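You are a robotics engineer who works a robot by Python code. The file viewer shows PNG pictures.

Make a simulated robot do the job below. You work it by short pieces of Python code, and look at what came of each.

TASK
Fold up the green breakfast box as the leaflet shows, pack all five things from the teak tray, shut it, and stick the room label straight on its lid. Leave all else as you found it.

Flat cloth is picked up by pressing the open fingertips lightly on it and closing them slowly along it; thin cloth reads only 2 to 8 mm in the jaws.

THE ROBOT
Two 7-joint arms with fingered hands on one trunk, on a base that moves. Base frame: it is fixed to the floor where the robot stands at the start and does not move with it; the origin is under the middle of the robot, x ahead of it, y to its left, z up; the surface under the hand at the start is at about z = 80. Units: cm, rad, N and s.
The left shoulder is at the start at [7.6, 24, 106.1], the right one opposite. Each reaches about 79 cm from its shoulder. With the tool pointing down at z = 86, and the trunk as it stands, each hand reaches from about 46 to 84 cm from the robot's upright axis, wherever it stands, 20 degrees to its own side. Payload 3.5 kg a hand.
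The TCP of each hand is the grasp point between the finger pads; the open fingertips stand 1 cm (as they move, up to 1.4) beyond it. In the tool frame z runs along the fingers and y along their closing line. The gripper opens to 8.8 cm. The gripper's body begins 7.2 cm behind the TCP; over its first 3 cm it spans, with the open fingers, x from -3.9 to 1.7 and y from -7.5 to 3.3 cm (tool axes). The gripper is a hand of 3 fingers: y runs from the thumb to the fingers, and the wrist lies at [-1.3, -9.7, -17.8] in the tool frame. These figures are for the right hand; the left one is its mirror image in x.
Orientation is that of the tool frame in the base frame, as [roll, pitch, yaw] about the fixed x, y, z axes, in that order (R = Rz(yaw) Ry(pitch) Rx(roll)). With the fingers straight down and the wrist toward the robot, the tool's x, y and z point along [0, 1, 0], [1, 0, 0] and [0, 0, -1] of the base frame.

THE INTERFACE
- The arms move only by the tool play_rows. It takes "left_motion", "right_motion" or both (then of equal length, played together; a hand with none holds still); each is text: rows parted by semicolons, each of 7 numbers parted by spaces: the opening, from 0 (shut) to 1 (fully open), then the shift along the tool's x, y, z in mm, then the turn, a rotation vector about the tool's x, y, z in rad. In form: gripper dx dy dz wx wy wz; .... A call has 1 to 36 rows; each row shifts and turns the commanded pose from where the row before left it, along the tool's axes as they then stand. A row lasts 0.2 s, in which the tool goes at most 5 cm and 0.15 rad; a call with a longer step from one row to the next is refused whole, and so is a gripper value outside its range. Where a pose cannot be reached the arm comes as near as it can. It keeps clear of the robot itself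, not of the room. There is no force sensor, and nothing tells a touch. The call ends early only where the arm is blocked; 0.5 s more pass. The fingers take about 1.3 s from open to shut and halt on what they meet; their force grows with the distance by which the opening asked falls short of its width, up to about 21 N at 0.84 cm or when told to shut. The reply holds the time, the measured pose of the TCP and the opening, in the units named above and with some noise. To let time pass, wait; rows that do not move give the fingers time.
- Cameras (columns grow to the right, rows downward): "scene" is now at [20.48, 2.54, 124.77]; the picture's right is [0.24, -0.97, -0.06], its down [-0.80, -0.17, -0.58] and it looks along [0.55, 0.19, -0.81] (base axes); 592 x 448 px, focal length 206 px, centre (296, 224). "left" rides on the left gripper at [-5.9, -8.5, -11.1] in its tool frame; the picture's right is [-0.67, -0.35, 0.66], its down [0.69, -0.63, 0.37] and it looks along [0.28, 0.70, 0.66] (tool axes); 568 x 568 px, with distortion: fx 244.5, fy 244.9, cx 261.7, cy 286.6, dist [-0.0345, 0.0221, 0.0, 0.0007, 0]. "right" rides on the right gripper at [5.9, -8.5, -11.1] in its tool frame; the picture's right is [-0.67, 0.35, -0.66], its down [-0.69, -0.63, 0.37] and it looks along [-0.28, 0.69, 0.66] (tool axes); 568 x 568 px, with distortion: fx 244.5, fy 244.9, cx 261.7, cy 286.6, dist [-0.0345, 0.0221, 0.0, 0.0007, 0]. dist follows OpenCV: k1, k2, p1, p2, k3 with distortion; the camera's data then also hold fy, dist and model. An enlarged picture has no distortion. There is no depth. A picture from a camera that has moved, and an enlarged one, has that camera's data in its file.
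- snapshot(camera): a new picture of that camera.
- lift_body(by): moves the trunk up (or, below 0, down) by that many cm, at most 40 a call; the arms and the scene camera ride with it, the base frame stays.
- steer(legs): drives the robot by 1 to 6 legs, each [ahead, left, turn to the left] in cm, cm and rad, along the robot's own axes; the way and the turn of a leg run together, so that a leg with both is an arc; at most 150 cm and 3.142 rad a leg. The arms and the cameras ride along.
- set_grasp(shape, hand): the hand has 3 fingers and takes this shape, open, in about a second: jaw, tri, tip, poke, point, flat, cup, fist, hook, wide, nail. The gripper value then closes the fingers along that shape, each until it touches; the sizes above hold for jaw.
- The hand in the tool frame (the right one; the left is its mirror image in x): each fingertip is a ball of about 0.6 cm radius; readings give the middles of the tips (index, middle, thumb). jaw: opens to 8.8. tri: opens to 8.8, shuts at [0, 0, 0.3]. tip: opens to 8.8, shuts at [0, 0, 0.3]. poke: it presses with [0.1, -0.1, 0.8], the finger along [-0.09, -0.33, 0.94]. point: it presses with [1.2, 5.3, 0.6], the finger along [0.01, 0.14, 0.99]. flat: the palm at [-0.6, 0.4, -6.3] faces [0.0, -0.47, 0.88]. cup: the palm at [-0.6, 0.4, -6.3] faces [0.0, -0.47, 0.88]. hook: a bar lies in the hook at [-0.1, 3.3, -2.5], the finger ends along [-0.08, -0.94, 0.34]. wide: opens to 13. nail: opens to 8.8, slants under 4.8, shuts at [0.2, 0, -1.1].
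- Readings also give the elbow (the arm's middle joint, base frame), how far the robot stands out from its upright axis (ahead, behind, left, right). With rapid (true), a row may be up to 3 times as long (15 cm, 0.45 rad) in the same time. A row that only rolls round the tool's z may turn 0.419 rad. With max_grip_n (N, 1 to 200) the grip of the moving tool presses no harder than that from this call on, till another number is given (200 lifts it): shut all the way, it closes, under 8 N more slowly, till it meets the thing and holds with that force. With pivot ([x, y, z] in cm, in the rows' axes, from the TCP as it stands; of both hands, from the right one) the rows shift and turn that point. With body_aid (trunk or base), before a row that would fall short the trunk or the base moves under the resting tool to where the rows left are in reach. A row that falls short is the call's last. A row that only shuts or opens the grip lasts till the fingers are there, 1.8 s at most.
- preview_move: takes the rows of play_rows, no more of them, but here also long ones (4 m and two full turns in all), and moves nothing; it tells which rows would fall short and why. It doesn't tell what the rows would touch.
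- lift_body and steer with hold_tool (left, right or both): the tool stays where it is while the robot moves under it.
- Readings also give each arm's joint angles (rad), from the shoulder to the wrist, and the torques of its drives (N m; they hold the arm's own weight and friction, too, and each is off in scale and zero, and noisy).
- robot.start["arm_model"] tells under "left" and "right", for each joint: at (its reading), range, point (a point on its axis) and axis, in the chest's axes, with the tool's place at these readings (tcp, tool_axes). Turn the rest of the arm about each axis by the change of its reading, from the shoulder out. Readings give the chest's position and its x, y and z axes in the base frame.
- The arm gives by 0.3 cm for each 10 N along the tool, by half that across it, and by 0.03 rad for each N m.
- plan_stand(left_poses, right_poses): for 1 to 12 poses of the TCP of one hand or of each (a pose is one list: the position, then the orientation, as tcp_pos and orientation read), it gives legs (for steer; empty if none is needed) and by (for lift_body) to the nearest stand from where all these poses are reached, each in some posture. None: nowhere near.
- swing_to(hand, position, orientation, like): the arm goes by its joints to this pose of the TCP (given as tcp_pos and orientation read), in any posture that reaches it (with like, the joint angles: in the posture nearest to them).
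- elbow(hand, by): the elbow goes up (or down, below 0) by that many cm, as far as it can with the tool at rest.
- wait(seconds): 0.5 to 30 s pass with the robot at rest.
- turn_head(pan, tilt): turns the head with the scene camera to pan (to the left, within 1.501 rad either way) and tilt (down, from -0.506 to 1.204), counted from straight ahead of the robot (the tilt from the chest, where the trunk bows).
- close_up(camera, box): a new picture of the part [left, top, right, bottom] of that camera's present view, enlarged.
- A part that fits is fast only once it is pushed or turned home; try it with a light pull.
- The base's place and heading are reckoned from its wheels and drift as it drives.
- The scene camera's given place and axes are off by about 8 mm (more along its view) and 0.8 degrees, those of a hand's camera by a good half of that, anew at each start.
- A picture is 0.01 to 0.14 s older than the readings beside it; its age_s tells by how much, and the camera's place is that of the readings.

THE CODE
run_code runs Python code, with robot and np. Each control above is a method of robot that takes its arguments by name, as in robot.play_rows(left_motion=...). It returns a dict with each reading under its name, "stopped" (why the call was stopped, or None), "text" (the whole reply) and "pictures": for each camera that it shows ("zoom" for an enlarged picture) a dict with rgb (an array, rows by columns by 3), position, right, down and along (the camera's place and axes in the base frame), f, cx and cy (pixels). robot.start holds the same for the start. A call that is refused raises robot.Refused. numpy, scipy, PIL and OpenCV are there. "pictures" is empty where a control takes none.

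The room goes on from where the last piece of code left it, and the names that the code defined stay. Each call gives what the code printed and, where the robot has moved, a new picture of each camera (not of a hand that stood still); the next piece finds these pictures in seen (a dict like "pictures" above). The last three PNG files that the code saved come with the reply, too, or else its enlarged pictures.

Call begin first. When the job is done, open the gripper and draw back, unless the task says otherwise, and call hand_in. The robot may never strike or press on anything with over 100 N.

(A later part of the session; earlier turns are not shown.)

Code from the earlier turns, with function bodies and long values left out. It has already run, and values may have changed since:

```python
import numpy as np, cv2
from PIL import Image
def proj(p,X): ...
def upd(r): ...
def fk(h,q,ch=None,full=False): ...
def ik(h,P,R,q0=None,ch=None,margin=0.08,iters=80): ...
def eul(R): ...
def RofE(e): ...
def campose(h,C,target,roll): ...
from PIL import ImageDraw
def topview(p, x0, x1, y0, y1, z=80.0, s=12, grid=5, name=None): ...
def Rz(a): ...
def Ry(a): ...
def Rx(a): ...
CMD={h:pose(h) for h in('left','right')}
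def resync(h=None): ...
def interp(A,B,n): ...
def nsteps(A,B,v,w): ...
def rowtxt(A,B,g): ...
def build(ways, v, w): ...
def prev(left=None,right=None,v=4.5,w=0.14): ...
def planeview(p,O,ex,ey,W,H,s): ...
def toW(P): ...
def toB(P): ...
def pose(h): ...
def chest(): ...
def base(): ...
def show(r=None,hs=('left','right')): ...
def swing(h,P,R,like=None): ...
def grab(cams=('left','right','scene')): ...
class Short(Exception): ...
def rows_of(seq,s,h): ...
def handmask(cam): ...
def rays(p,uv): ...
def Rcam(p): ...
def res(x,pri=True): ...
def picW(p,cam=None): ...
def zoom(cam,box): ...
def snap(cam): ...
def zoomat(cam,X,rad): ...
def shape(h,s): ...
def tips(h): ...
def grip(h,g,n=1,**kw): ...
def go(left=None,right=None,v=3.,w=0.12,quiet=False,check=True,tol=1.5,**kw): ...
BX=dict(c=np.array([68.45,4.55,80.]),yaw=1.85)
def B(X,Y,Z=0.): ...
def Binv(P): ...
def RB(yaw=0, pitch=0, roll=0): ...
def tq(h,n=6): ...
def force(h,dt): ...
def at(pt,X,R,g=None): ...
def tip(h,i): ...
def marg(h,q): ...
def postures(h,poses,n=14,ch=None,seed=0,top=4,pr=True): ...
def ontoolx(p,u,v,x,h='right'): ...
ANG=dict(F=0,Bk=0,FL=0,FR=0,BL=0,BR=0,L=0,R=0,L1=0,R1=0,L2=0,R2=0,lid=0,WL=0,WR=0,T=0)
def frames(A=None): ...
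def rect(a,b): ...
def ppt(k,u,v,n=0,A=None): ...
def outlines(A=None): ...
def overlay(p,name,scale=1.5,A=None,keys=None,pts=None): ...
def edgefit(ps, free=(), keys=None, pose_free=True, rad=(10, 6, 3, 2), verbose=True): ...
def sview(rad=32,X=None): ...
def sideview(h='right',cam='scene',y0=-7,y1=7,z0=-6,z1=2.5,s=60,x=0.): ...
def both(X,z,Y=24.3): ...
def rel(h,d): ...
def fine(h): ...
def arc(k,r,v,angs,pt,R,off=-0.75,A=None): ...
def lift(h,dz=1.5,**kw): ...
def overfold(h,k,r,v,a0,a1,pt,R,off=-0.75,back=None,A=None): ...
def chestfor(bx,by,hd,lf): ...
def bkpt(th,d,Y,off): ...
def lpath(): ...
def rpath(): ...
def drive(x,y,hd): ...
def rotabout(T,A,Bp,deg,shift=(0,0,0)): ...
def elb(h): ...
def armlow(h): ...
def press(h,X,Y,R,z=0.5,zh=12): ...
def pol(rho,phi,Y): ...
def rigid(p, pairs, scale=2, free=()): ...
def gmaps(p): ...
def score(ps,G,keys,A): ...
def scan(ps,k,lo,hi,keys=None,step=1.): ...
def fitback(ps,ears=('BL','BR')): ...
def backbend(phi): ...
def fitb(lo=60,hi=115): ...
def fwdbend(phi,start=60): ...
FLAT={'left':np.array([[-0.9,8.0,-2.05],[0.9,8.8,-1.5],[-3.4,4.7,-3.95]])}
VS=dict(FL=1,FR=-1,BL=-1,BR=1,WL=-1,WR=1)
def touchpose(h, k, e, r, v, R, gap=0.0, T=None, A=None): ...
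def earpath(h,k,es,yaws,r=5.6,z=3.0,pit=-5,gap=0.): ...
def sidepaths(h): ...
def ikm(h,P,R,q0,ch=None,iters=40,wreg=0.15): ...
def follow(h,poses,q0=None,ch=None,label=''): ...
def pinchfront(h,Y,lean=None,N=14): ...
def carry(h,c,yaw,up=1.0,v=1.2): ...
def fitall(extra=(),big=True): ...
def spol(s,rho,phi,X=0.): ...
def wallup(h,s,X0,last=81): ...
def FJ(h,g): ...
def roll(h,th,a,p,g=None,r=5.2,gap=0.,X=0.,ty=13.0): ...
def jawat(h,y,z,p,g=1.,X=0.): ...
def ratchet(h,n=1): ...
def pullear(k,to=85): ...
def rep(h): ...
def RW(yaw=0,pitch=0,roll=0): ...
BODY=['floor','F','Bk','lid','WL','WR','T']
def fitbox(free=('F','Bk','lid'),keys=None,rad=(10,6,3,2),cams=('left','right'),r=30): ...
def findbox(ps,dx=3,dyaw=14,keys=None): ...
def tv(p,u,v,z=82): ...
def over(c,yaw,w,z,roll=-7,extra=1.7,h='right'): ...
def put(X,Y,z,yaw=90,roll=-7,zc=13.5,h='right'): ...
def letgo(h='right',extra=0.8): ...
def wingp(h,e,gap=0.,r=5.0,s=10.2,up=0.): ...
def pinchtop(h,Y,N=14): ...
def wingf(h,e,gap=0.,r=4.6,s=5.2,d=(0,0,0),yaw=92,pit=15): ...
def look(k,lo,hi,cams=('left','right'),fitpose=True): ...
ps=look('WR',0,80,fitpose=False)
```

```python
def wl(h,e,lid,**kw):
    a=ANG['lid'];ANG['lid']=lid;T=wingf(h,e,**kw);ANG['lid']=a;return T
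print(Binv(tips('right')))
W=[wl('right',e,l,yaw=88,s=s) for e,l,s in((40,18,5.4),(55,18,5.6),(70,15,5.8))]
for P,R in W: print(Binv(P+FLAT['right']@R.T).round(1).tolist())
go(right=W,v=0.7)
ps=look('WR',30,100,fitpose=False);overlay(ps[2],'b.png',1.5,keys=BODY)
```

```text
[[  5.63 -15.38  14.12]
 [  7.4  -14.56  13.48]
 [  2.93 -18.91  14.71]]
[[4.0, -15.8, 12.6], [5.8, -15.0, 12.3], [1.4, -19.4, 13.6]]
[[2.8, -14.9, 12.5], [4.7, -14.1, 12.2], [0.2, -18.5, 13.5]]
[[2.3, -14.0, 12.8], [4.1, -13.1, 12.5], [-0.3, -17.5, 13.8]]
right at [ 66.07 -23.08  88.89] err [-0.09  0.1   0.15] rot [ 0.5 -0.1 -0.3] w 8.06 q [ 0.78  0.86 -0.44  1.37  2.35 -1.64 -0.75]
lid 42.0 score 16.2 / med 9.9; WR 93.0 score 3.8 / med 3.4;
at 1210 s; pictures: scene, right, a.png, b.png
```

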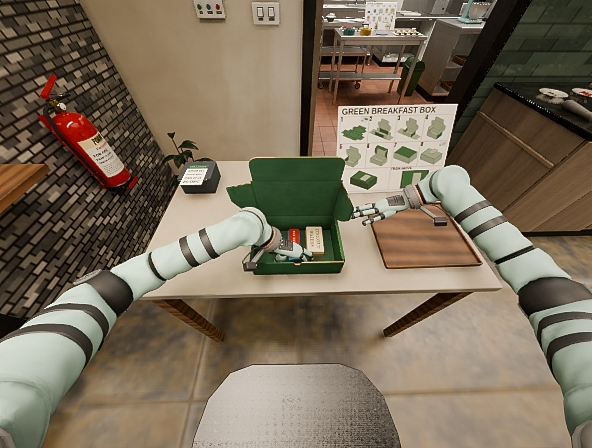

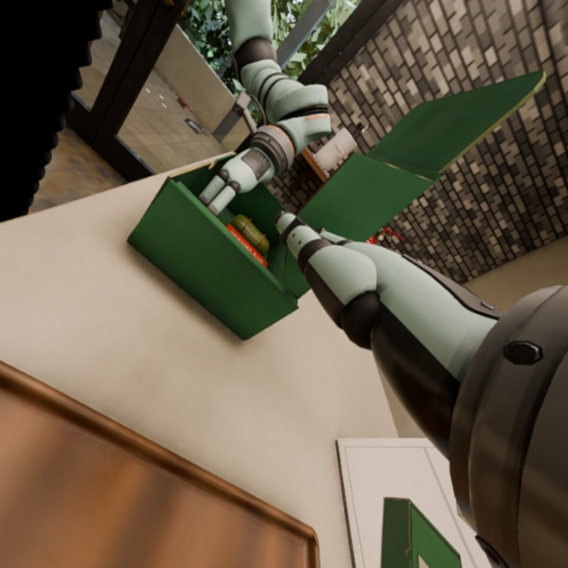

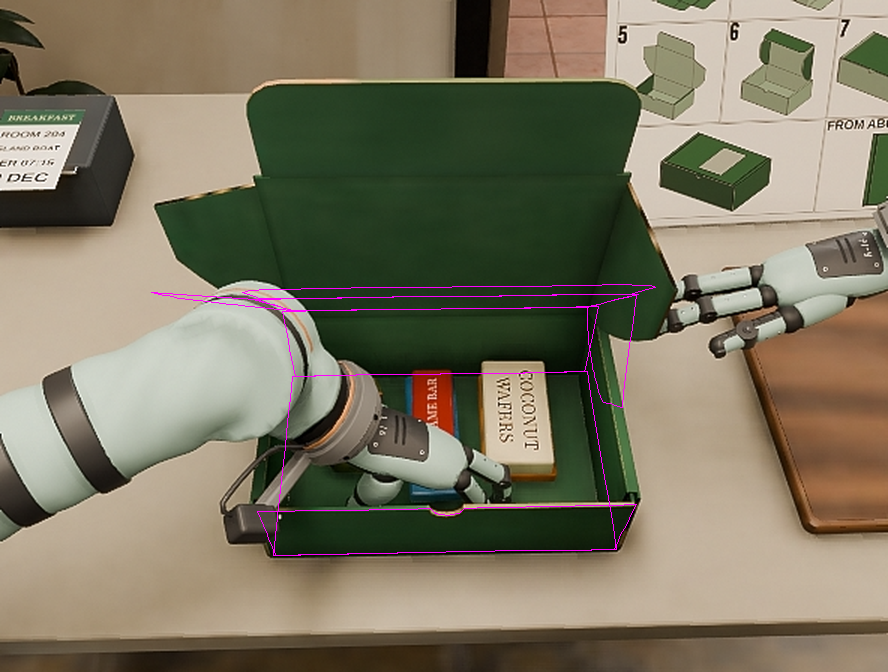

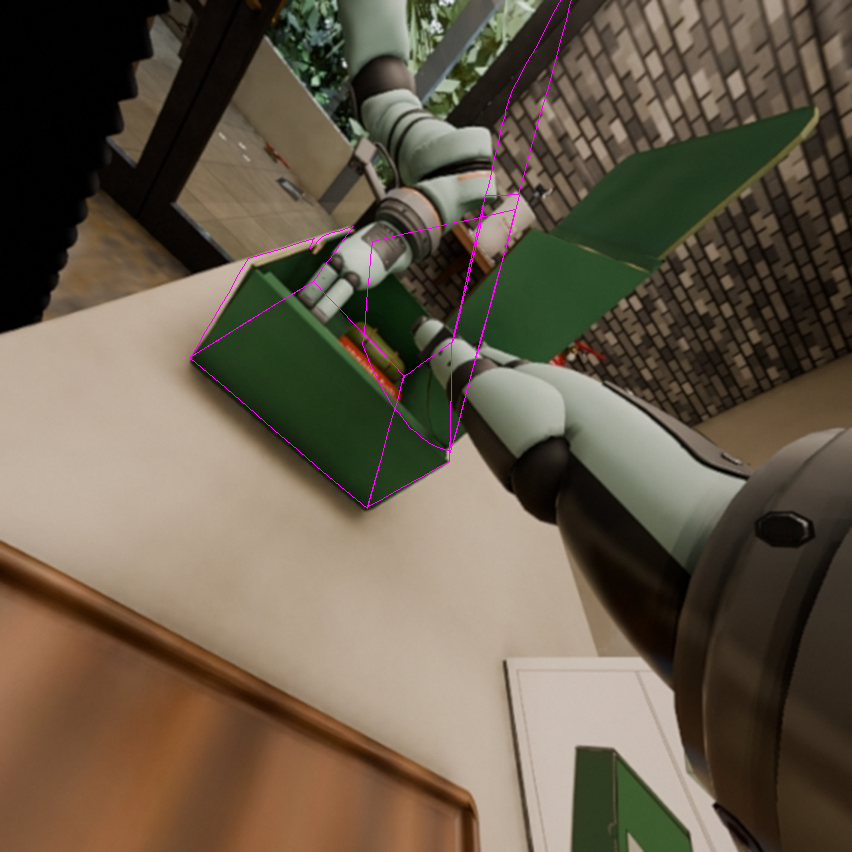

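```python
def look(k,lo,hi,lidr=(-12,24),cams=('left','right'),fitpose=False):
    ps=[sview(30,B(2,0,12))]+[snap(c) for c in cams]
    if fitpose: edgefit(ps[:1],keys=['floor','F'],rad=(6,3,2),verbose=True)
    scan(ps,'lid',*lidr,['lid','T']);scan(ps,k,lo,hi)
    overlay(ps[0],'a.png',1.5,keys=BODY);return ps
ps=look('WR',50,90)
W=[wl('right',e,l,yaw=88,s=s,r=4.8) for e,l,s in((82,11,6.2),(94,9,6.6),(106,7,7.0),(116,5,7.2))]
go(right=W,v=0.7)
ps=look('WR',90,135);overlay(ps[2],'b.png',1.5,keys=BODY);overlay(ps[1],'c.png',1.5,keys=BODY)
```

```text
lid 10.0 score 13.3 / med 7.3; WR 73.0 score 5.5 / med 3.9; right at [ 65.9  -19.83  91.27] err [-0.08  0.25  0.35] rot [ 0.4 -0.1 -0.1] w 8.06 q [ 0.82  0.85 -0.46  1.45  2.32 -1.59 -0.65]
lid 2.0 score 14.2 / med 7.8; WR 106.0 score 6.3 / med 5.0;
at 1216 s; pictures: scene, right, a.png, b.png, c.png
```

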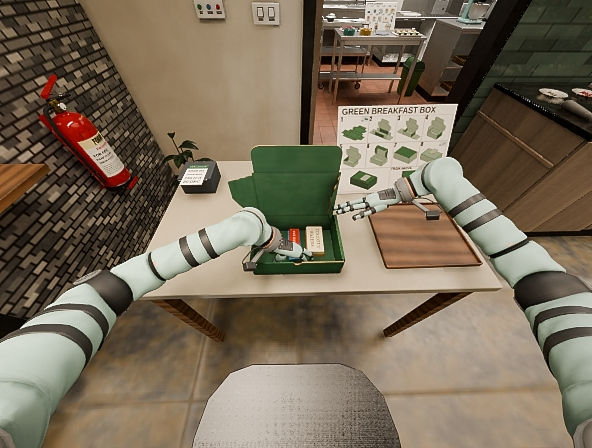

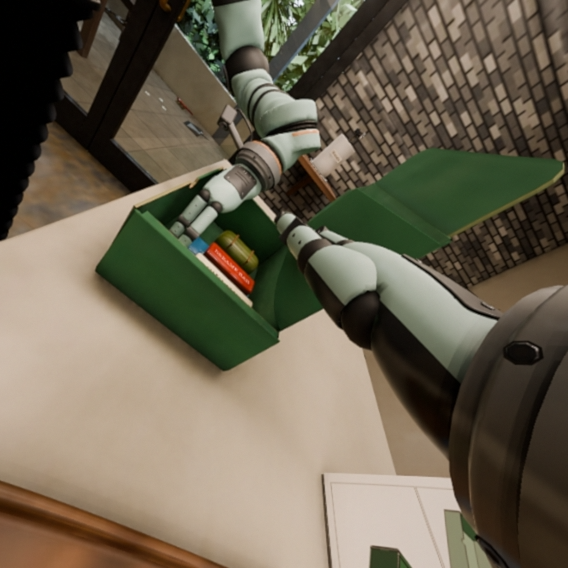

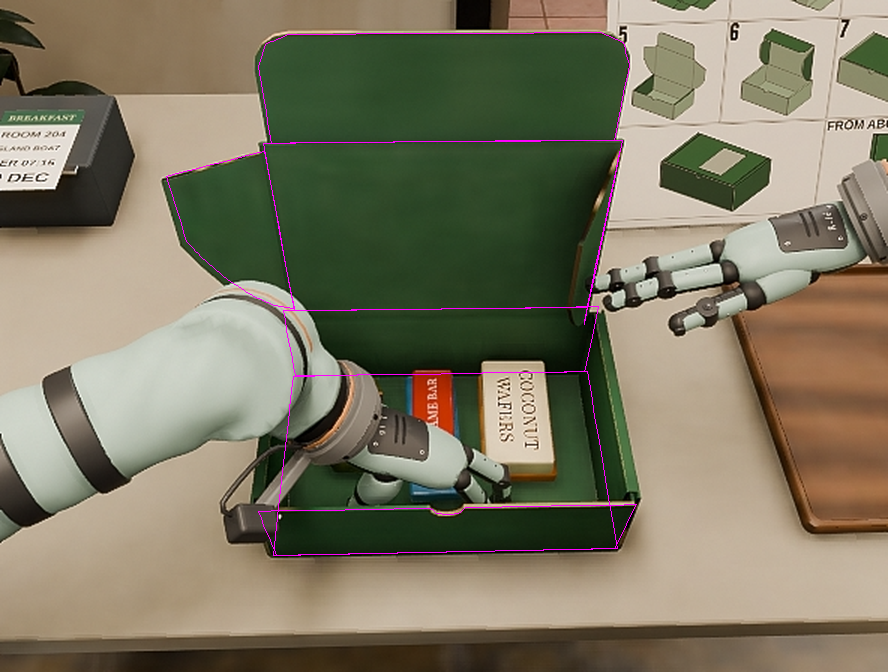

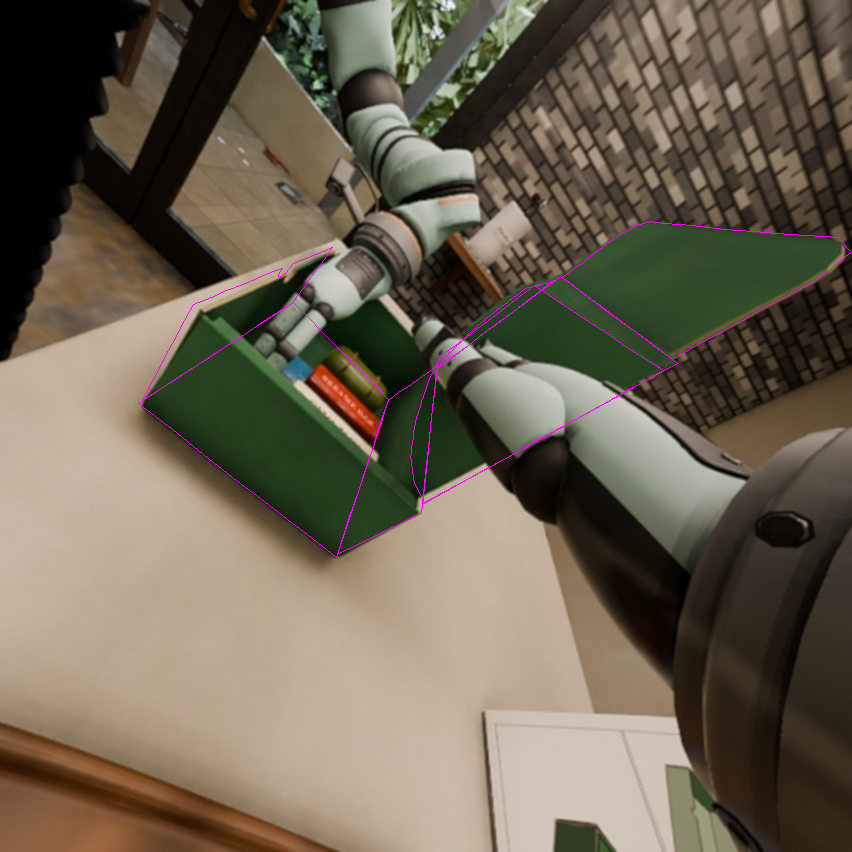

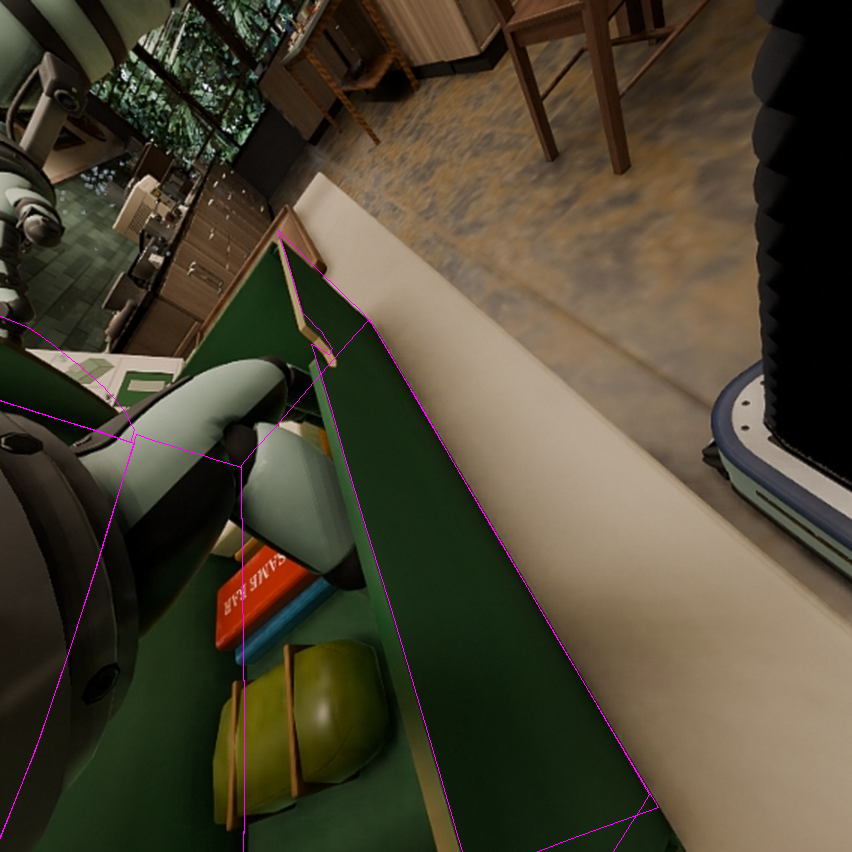

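```python
go(right=[wl('right',124,0,yaw=88,s=6.5,r=4.8)],v=0.6,quiet=True)
def cand(k,angs,name,cam='scene',rad=10,scale=1.6,extra=()):
    X=ppt(k,3,VS.get(k,0)*8.5,0,{k:np.mean(angs)});p=zoomat(cam,X,rad)
    I=Image.fromarray(np.asarray(p['rgb']).astype(np.uint8));I=I.resize((int(I.width*scale),int(I.height*scale)),Image.LANCZOS);d=ImageDraw.Draw(I)
    for a in angs:
        P=outlines({k:a})[k];uv=(proj(p,P)+.5)*scale
        for i,(u,v) in enumerate(uv): d.ellipse([u-1.5,v-1.5,u+1.5,v+1.5],fill=(255,0,255))
        j=6 if k!='T' else 3
        d.text((uv[j][0]-8,uv[j][1]-14),str(a),fill=(255,255,0))
    for kk in extra:
        uv=(proj(p,outlines()[kk])+.5)*scale;d.line([tuple(x) for x in uv]+[tuple(uv[0])],fill=(0,255,255))
    I.save(name);return p
ANG['lid']=0
cand('WR',[110,120,130,140],'a.png',extra=('lid',))
go(right=[wl('right',e,1,yaw=88,s=6.5,r=4.8) for e in(110,95,80)]+[wl('right',80,1,yaw=88,s=6.5,r=4.8,gap=2.5)],v=0.9,quiet=True)
ps=[sview(30,B(2,0,12)),snap('right')];scan(ps,'lid',-12,12,['lid','T','WL'])
cand('WR',[70,80,90,100,110],'b.png',extra=('lid',))
```

```text
lid 3.0 score 15.8 / med 8.5;
at 1223 s; pictures: scene, right, a.png, b.png
```

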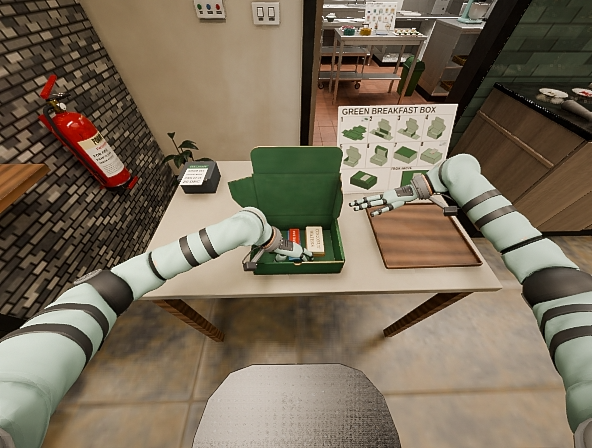

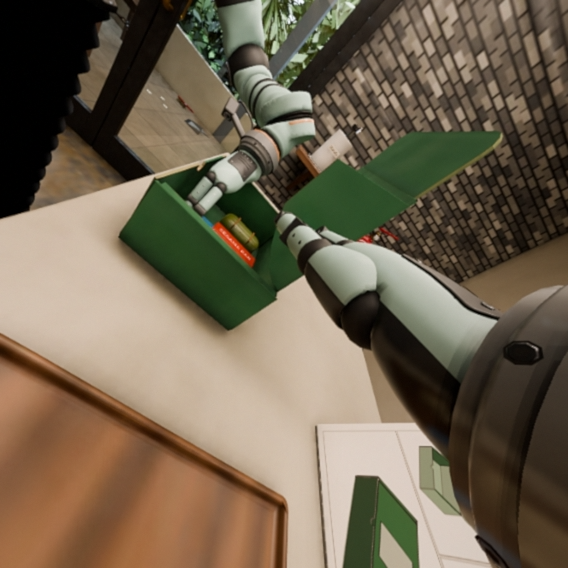

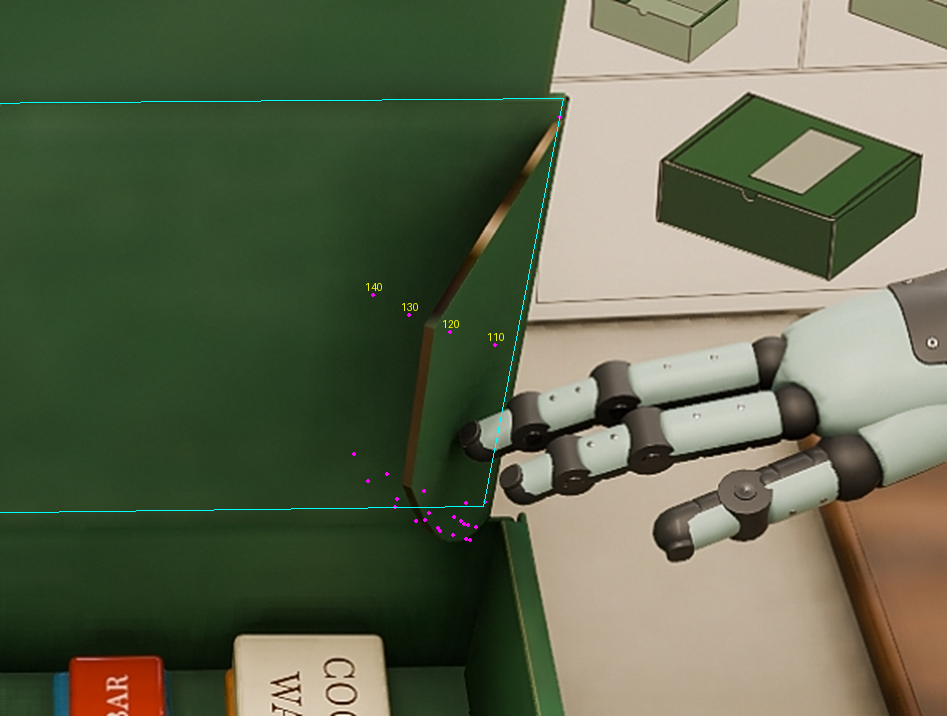

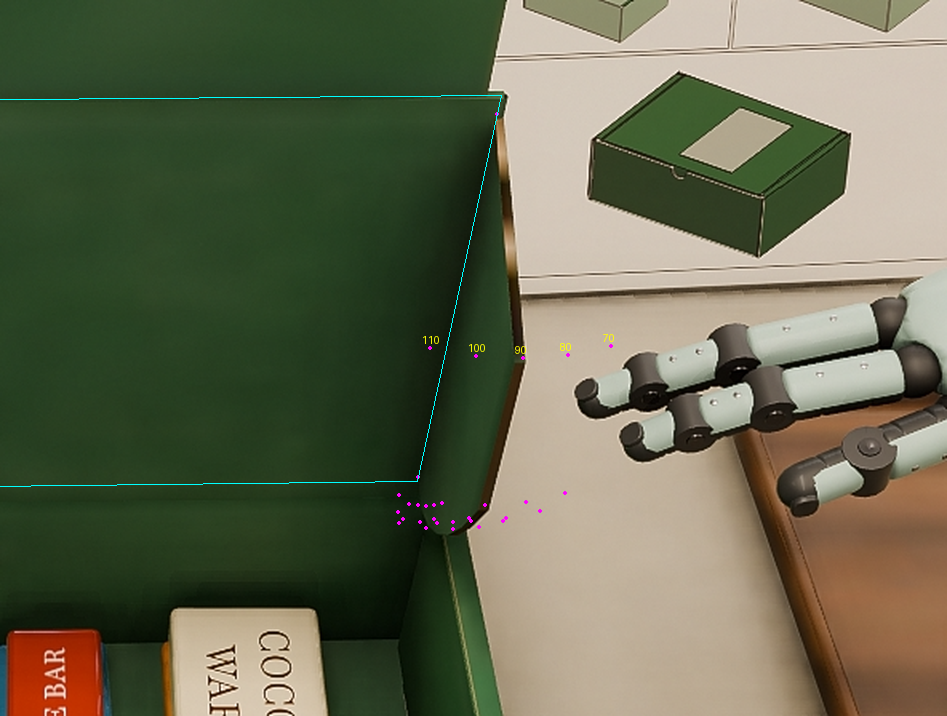

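```python
go(right=[wl('right',e,l,yaw=88,s=6.5,r=4.8) for e,l in((90,2),(110,1),(122,0),(128.5,-0.5))],v=0.9,quiet=True)
ANG['lid']=-0.5
cand('WR',[110,120,130,140],'a.png',extra=('lid',))
go(right=[wl('right',e,1,yaw=88,s=6.5,r=4.8) for e in(110,95,80)]+[wl('right',80,1,yaw=88,s=6.5,r=4.8,gap=3.5)],v=0.9,quiet=True)
ps=[sview(30,B(2,0,12)),snap('right')];scan(ps,'lid',-12,12,['lid','T','WL'])
cand('WR',[70,80,90,100,110],'b.png',extra=('lid',))
```

```text
lid 3.0 score 16.9 / med 9.6;
at 1233 s; pictures: scene, right, a.png, b.png
```

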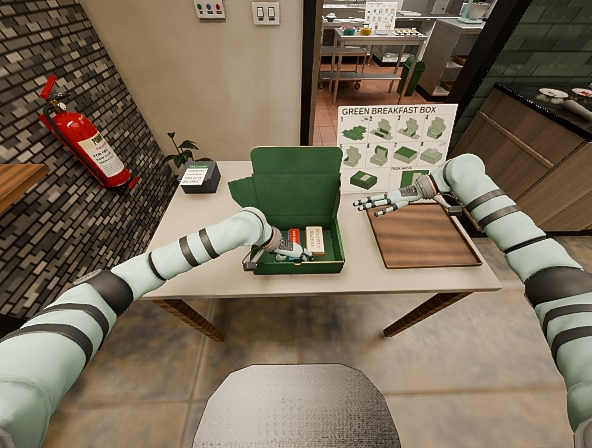

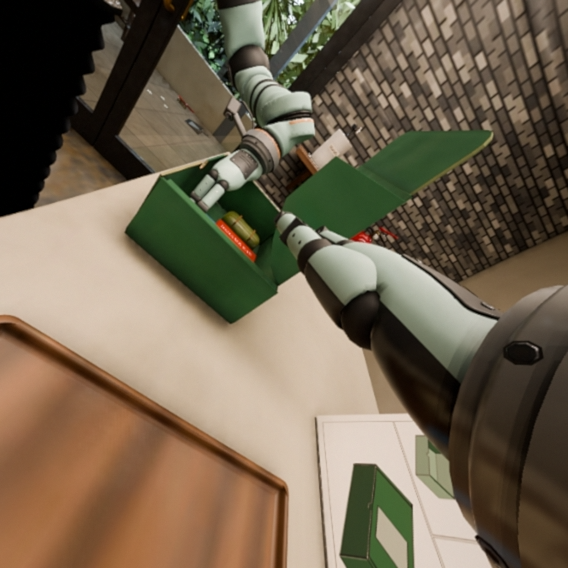

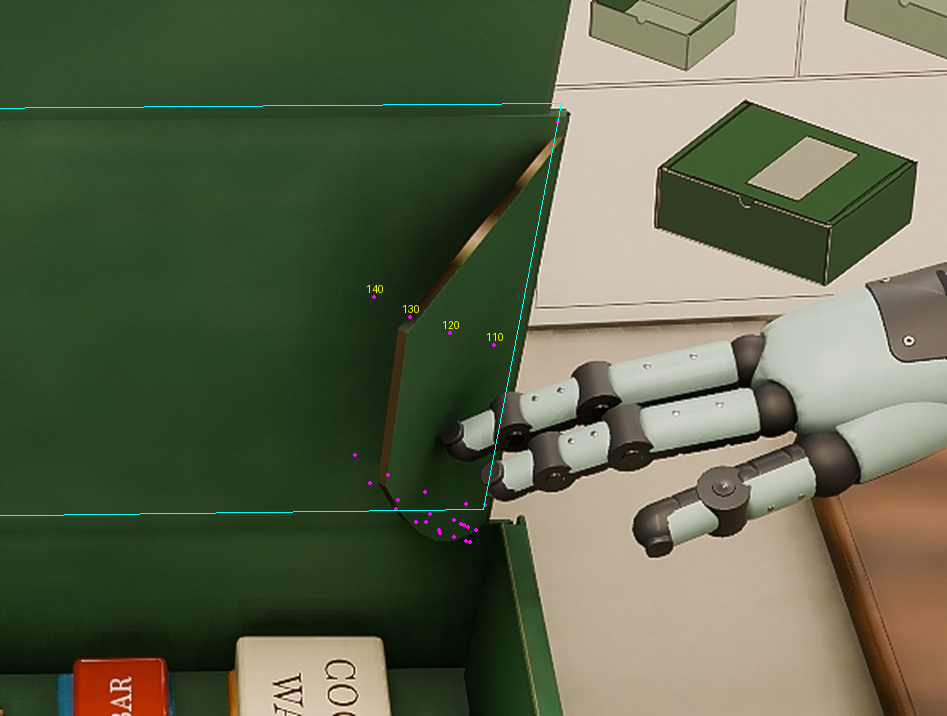

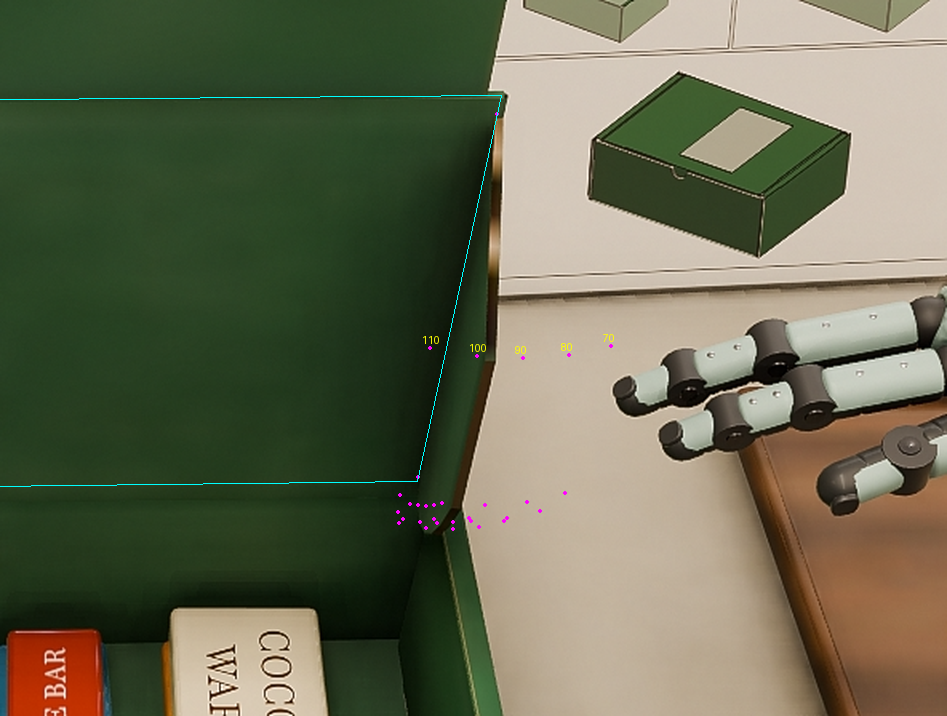

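```python
ANG.update(WR=97,lid=3)
lift('left',2);go(left=[(B(-5.2,1.5,14),RB(-88,2)),(B(-4,22,17),RB(-80,5))],right=[(B(0,-28,14),RB(85,10)),(B(-5,-24,16),RB(85,5))],quiet=True)
shape('left','flat');shape('right','jaw')
ps=fitbox(rad=(6,3,2),free=('F','lid','WL','T'),keys=['floor','F','Bk','lid','WL','T'])
press('right',-5.3,-1.5,RB(88,2),z=0.25,zh=14);print(Binv(tips('right')))
go(left=[wingf('left',-5,1.5,d=(0,6,4),yaw=88)],quiet=True);fine('left')
go(left=[wingf('left',-5,1.0,yaw=88)],v=1.5)
Sz=sview(30,B(2,0,12));overlay(Sz,'a.png',1.5,keys=BODY)
```

```text
left flat [[-0.85, 7.6, -1.48], [1.03, 8.63, -1.31], [-4.16, 4.28, -3.73]] 0.0
right jaw [[0.54, 4.94, 0.2], [-0.85, 5.31, 0.3], [1.01, -4.29, 0.34]] 8.21
fit c [62.68 -1.96 80.  ] yaw 2.07 {'F': np.float64(81.8), 'lid': np.float64(3.8), 'WL': np.float64(-1.9), 'T': np.float64(-2.3)} n [161, 217, 265] med 0.49
right at [57.28 -3.76 81.  ] err [-0.16 -0.11  0.75] rot [-0.  -0.6  0.1] w 8.03 q [ 0.81  0.59 -0.83  1.71  1.64 -1.32 -0.26]
[[-5.74  3.24  0.84]
 [-4.3   3.21  0.85]
 [-5.54 -6.73  0.76]]
left at [72.9  21.46 89.21] err [-0.04 -0.11  0.07] rot [-0.2 -0.1  0.3] w 0.0 q [ 1.04  0.74 -0.56  0.88  2.41 -1.71 -0.91]
at 1252 s; pictures: scene, right, left, a.png
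```

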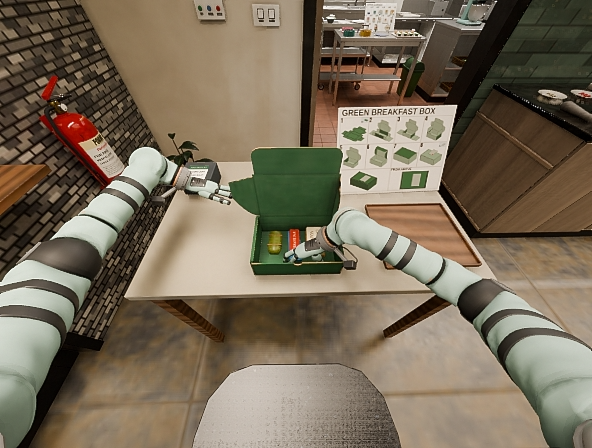

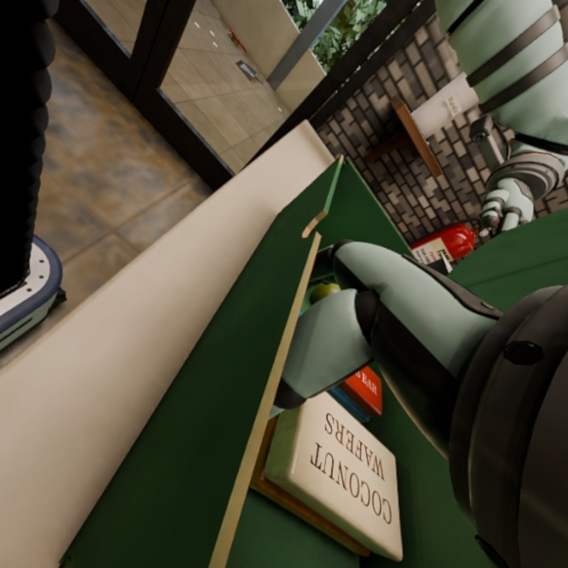

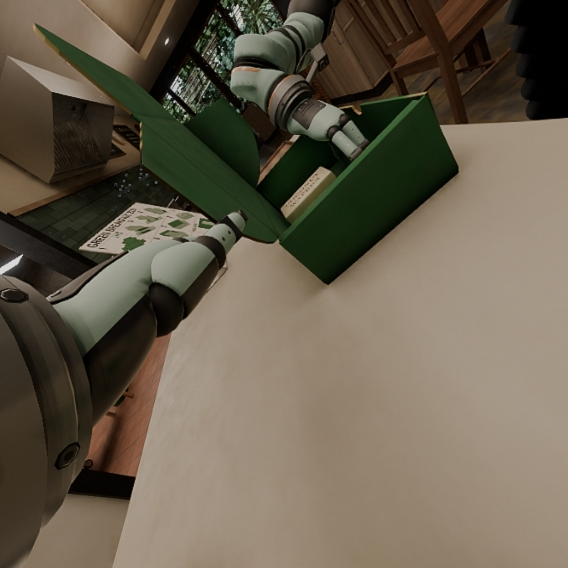

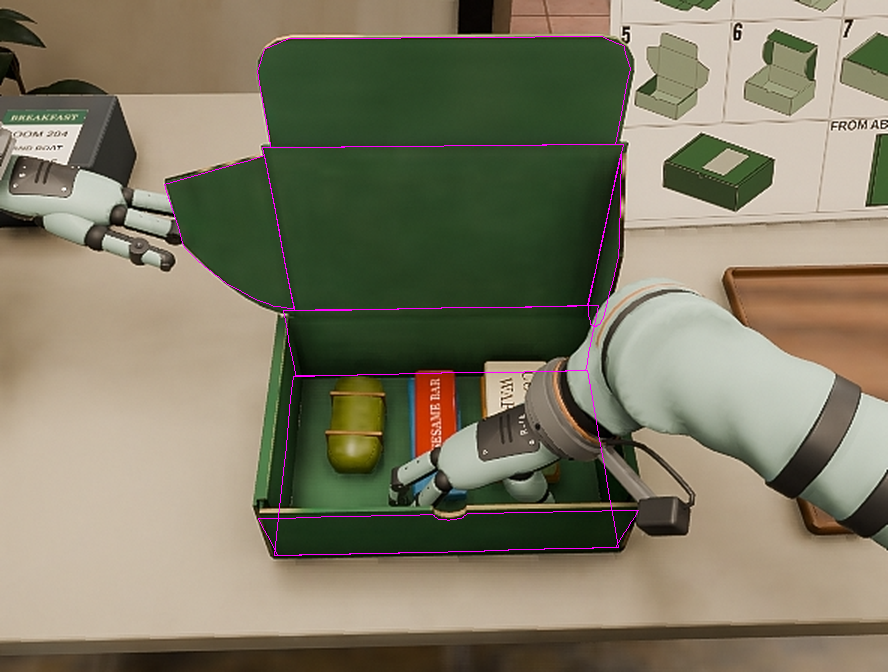

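```python
ANG['F']=85.5
W=[wl('left',e,l,yaw=88,s=s) for e,l,s in((0,4,5.2),(12,11,5.2),(25,17,5.2),(40,19,5.4),(55,18,5.6),(70,15,5.8))]
go(left=W,v=0.7)
ps=look('WL',40,90,lidr=(0,26));overlay(ps[1],'b.png',1.5,keys=BODY)
```

```text
left at [64.6  19.2  88.75] err [-0.25 -0.11  0.01] rot [-0.3 -0.   0.4] w 0.0 q [ 0.77  0.92 -0.53  1.46  2.33 -1.47 -0.75]
lid 13.0 score 12.2 / med 7.9; WL 76.0 score 5.8 / med 4.6;
at 1258 s; pictures: scene, left, a.png, b.png
```

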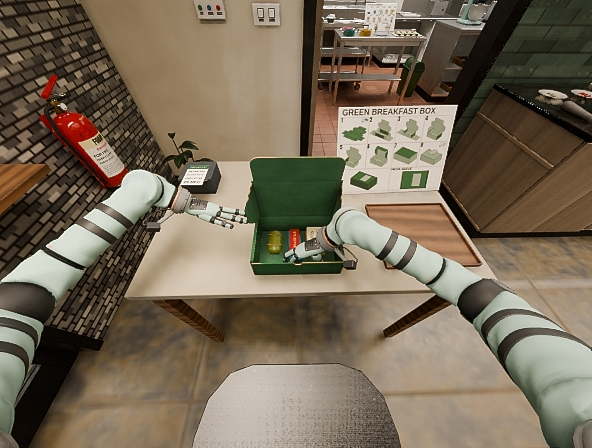

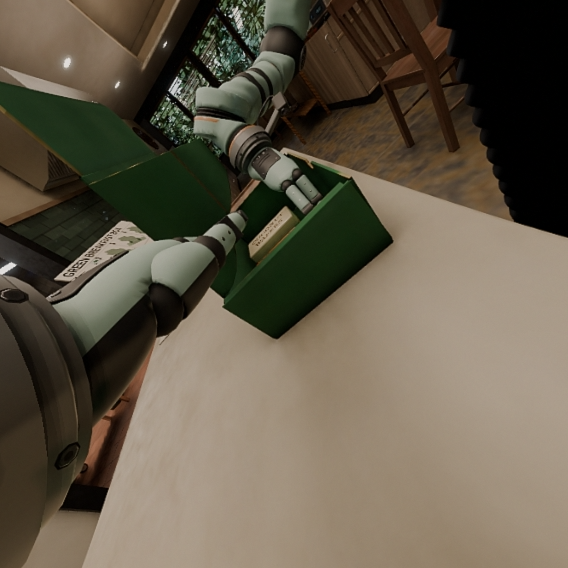

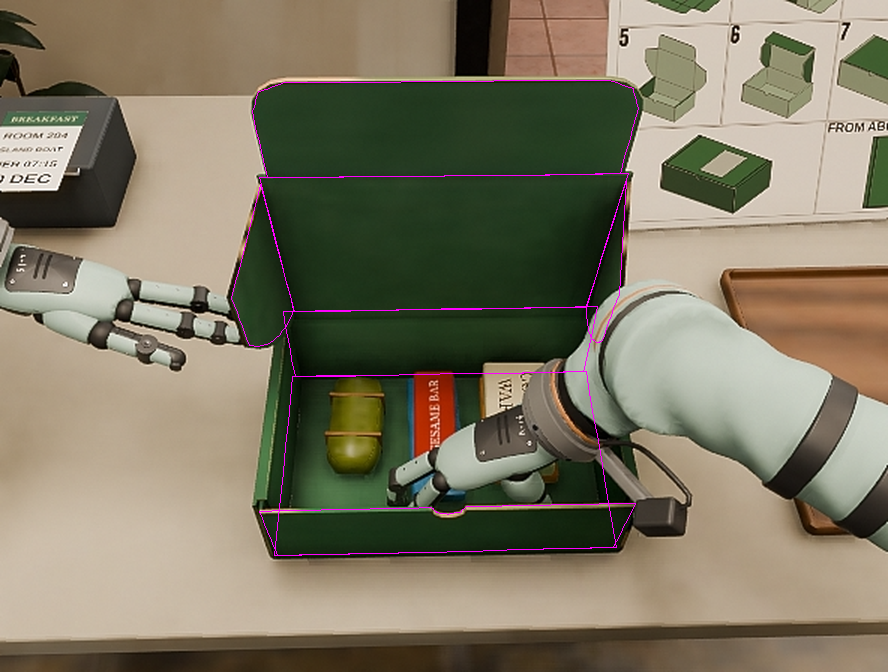

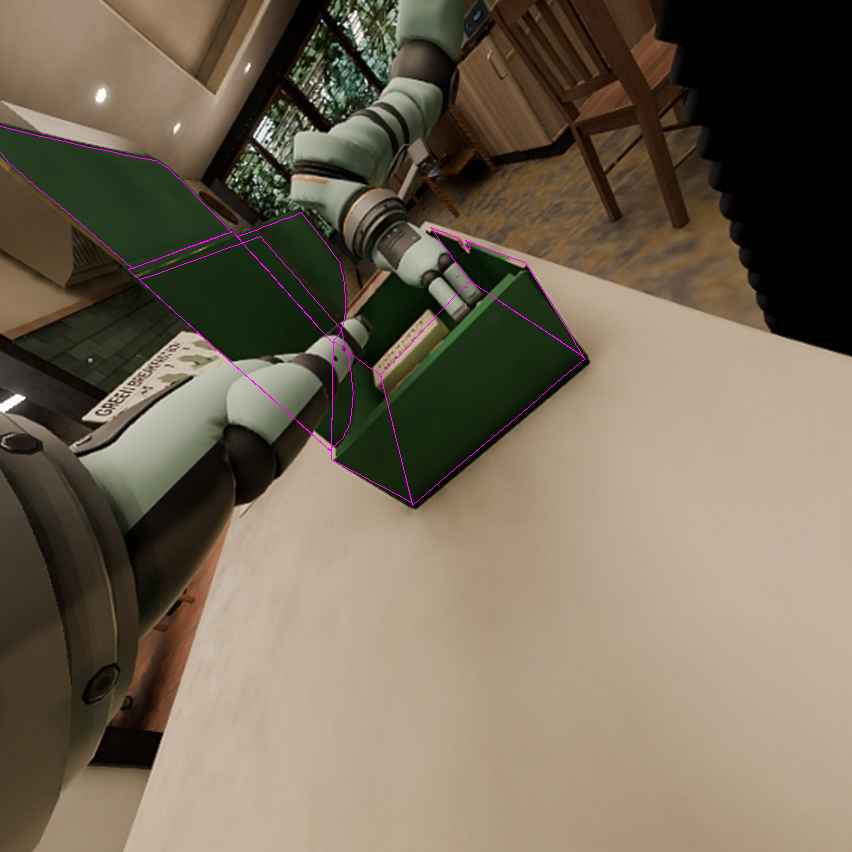

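```python
W=[wl('left',e,l,yaw=88,s=s,r=4.8) for e,l,s in((82,11,6.2),(94,9,6.6),(106,6,6.8),(116,3,6.8),(122,1,6.5))]
go(left=W,v=0.7)
ps=[sview(30,B(2,0,12)),snap('left')];scan(ps,'lid',-12,12,['lid','T'])
cand('WL',[110,120,130,140],'a.png',extra=('lid',))
go(left=[wl('left',e,2,yaw=88,s=6.5,r=4.8) for e in(110,95,80)]+[wl('left',80,2,yaw=88,s=6.5,r=4.8,gap=3)],v=0.9,quiet=True)
ps=[sview(30,B(2,0,12)),snap('left')];scan(ps,'lid',-12,12,['lid','T'])
cand('WL',[70,80,90,100,110],'b.png',extra=('lid',))
```

```text
left at [65.17 15.83 90.59] err [-0.27  0.07  0.02] rot [-0.4 -0.3  0.1] w 0.0 q [ 0.84  0.88 -0.56  1.49  2.28 -1.44 -0.67]
lid 3.0 score 13.6 / med 5.8; lid 5.0 score 12.9 / med 7.9;
at 1268 s; pictures: scene, left, a.png, b.png
```

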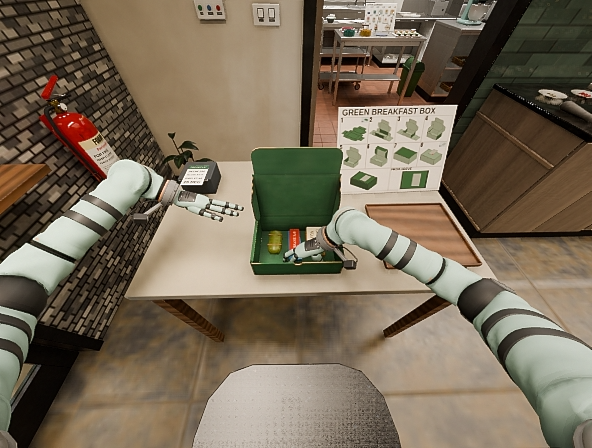

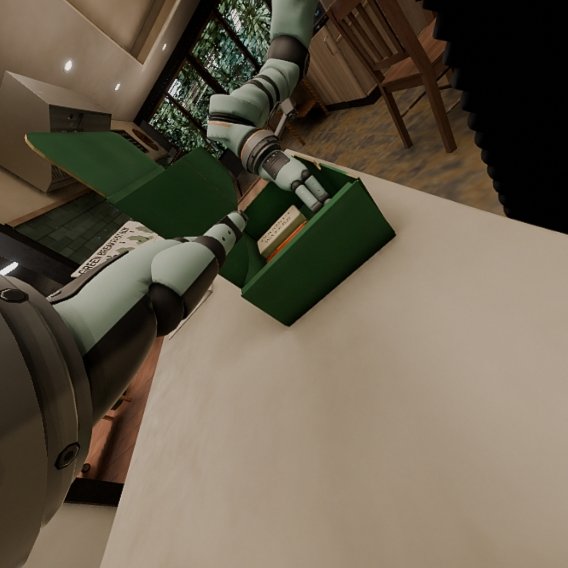

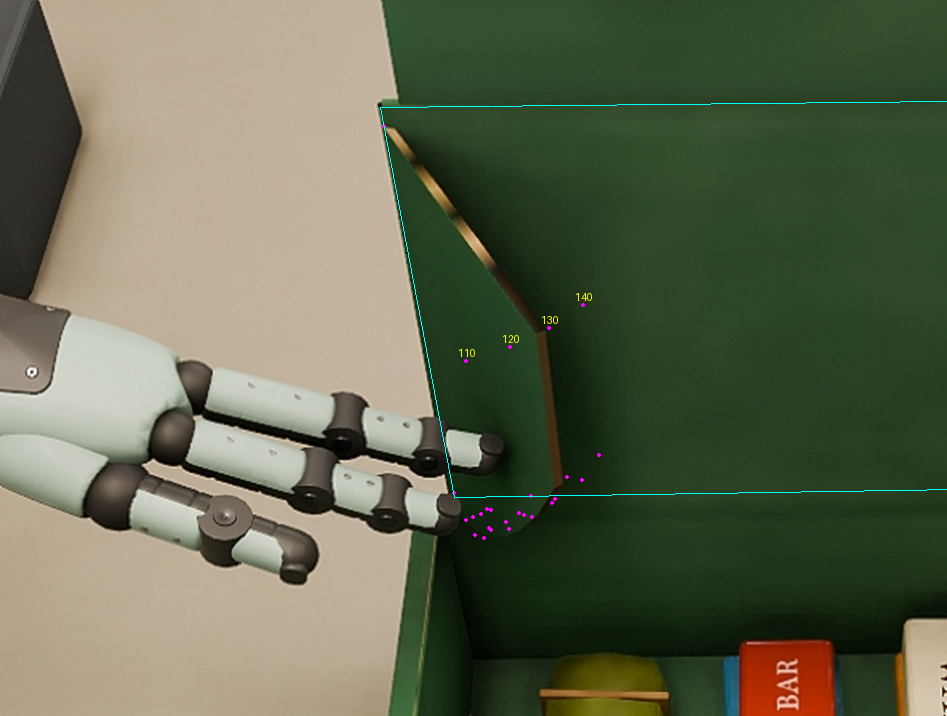

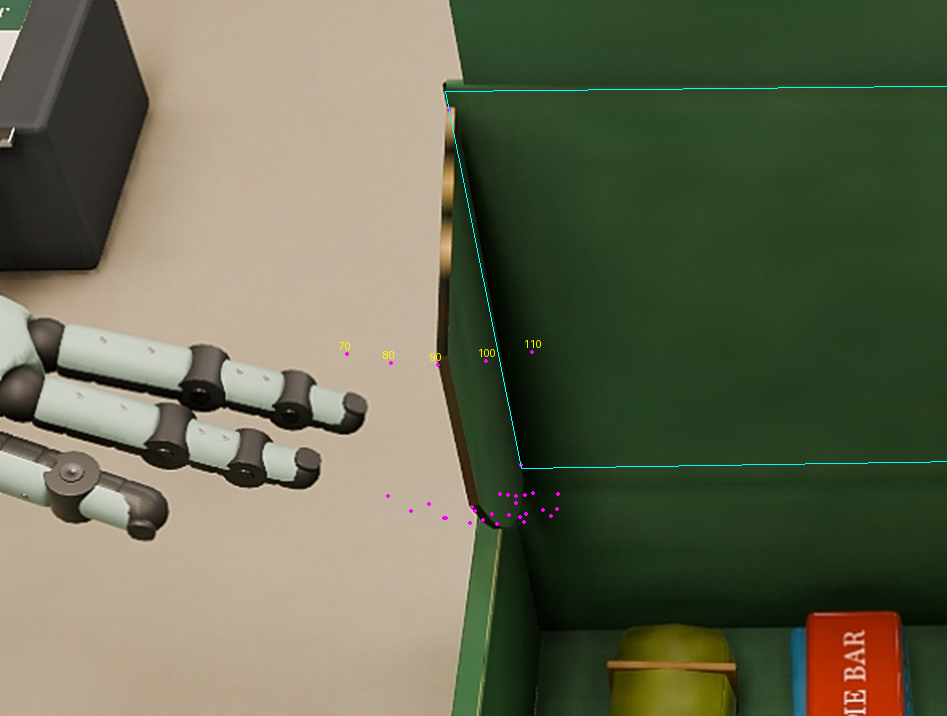

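```python
go(left=[wl('left',e,l,yaw=88,s=6.5,r=4.8) for e,l in((90,3),(110,2),(121,1),(126,1))],v=0.9,quiet=True)
go(left=[wl('left',e,2,yaw=88,s=6.5,r=4.8) for e in(110,95,80)]+[wl('left',80,2,yaw=88,s=6.5,r=4.8,gap=4)],v=0.9,quiet=True)
ps=[sview(30,B(2,0,12)),snap('left')];scan(ps,'lid',-12,12,['lid','T'])
cand('WL',[70,80,90,100,110],'a.png',extra=('lid',));cand('WR',[70,80,90,100,110],'b.png',extra=('lid',))
def tuckp(l,th,p,Y=6,r=4.6,up=0):
    R=RB(0,p);X=ppt('T',r,0,0,{'lid':l,'T':th})+Rz(BX['yaw'])@np.array([0,Y,up]);return at((0,0,0.3),X,R)
TP=[(5,0,2),(4,6,18),(2,20,30),(-1,40,44),(-3,60,54),(-5,80,62),(-5,95,66)]
for a in TP: print(a,Binv(tuckp(*a)[0]).round(1))
Q=follow('left',[CMD['left'],(B(0,22,30),RB(-40,5)),tuckp(5,0,2,up=6)]+[tuckp(*a) for a in TP]);print(Q[-9:].round(2))
```

```text
lid 4.0 score 14.3 / med 7.7; (5, 0, 2) [ 7.6  6.  28. ]
(4, 6, 18) [ 7.4  6.  27.9]
(2, 20, 30) [ 7.   6.  27.7]
(-1, 40, 44) [ 6.5  6.  27. ]
(-3, 60, 54) [ 6.   6.  25.9]
(-5, 80, 62) [ 5.8  6.  24.5]
(-5, 95, 66) [ 5.6  6.  23.3]
 left err 0.00 margins [1.2  1.04 1.34 0.39 0.5  0.83 0.79] min|q6| 1.48 lowest arm z 101
[[ 1.54  0.95 -0.85  1.86  1.74 -1.86  1.55]
 [ 1.76  0.77 -1.06  1.62  1.76 -1.96  1.84]
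 [ 1.67  0.77 -1.12  1.69  1.63 -1.85  1.86]
 [ 1.62  0.81 -1.17  1.91  1.31 -1.85  2.04]
 [ 1.54  0.8  -1.19  2.04  1.05 -1.94  2.17]
 [ 1.38  0.75 -1.19  2.12  0.69 -2.03  2.21]
 [ 1.24  0.7  -1.2   2.13  0.35 -2.02  2.18]
 [ 1.13  0.67 -1.23  2.08  0.06 -1.96  2.16]
 [ 1.04  0.64 -1.22  2.05 -0.13 -1.89  2.13]]
at 1278 s; pictures: scene, left, a.png, b.png
```

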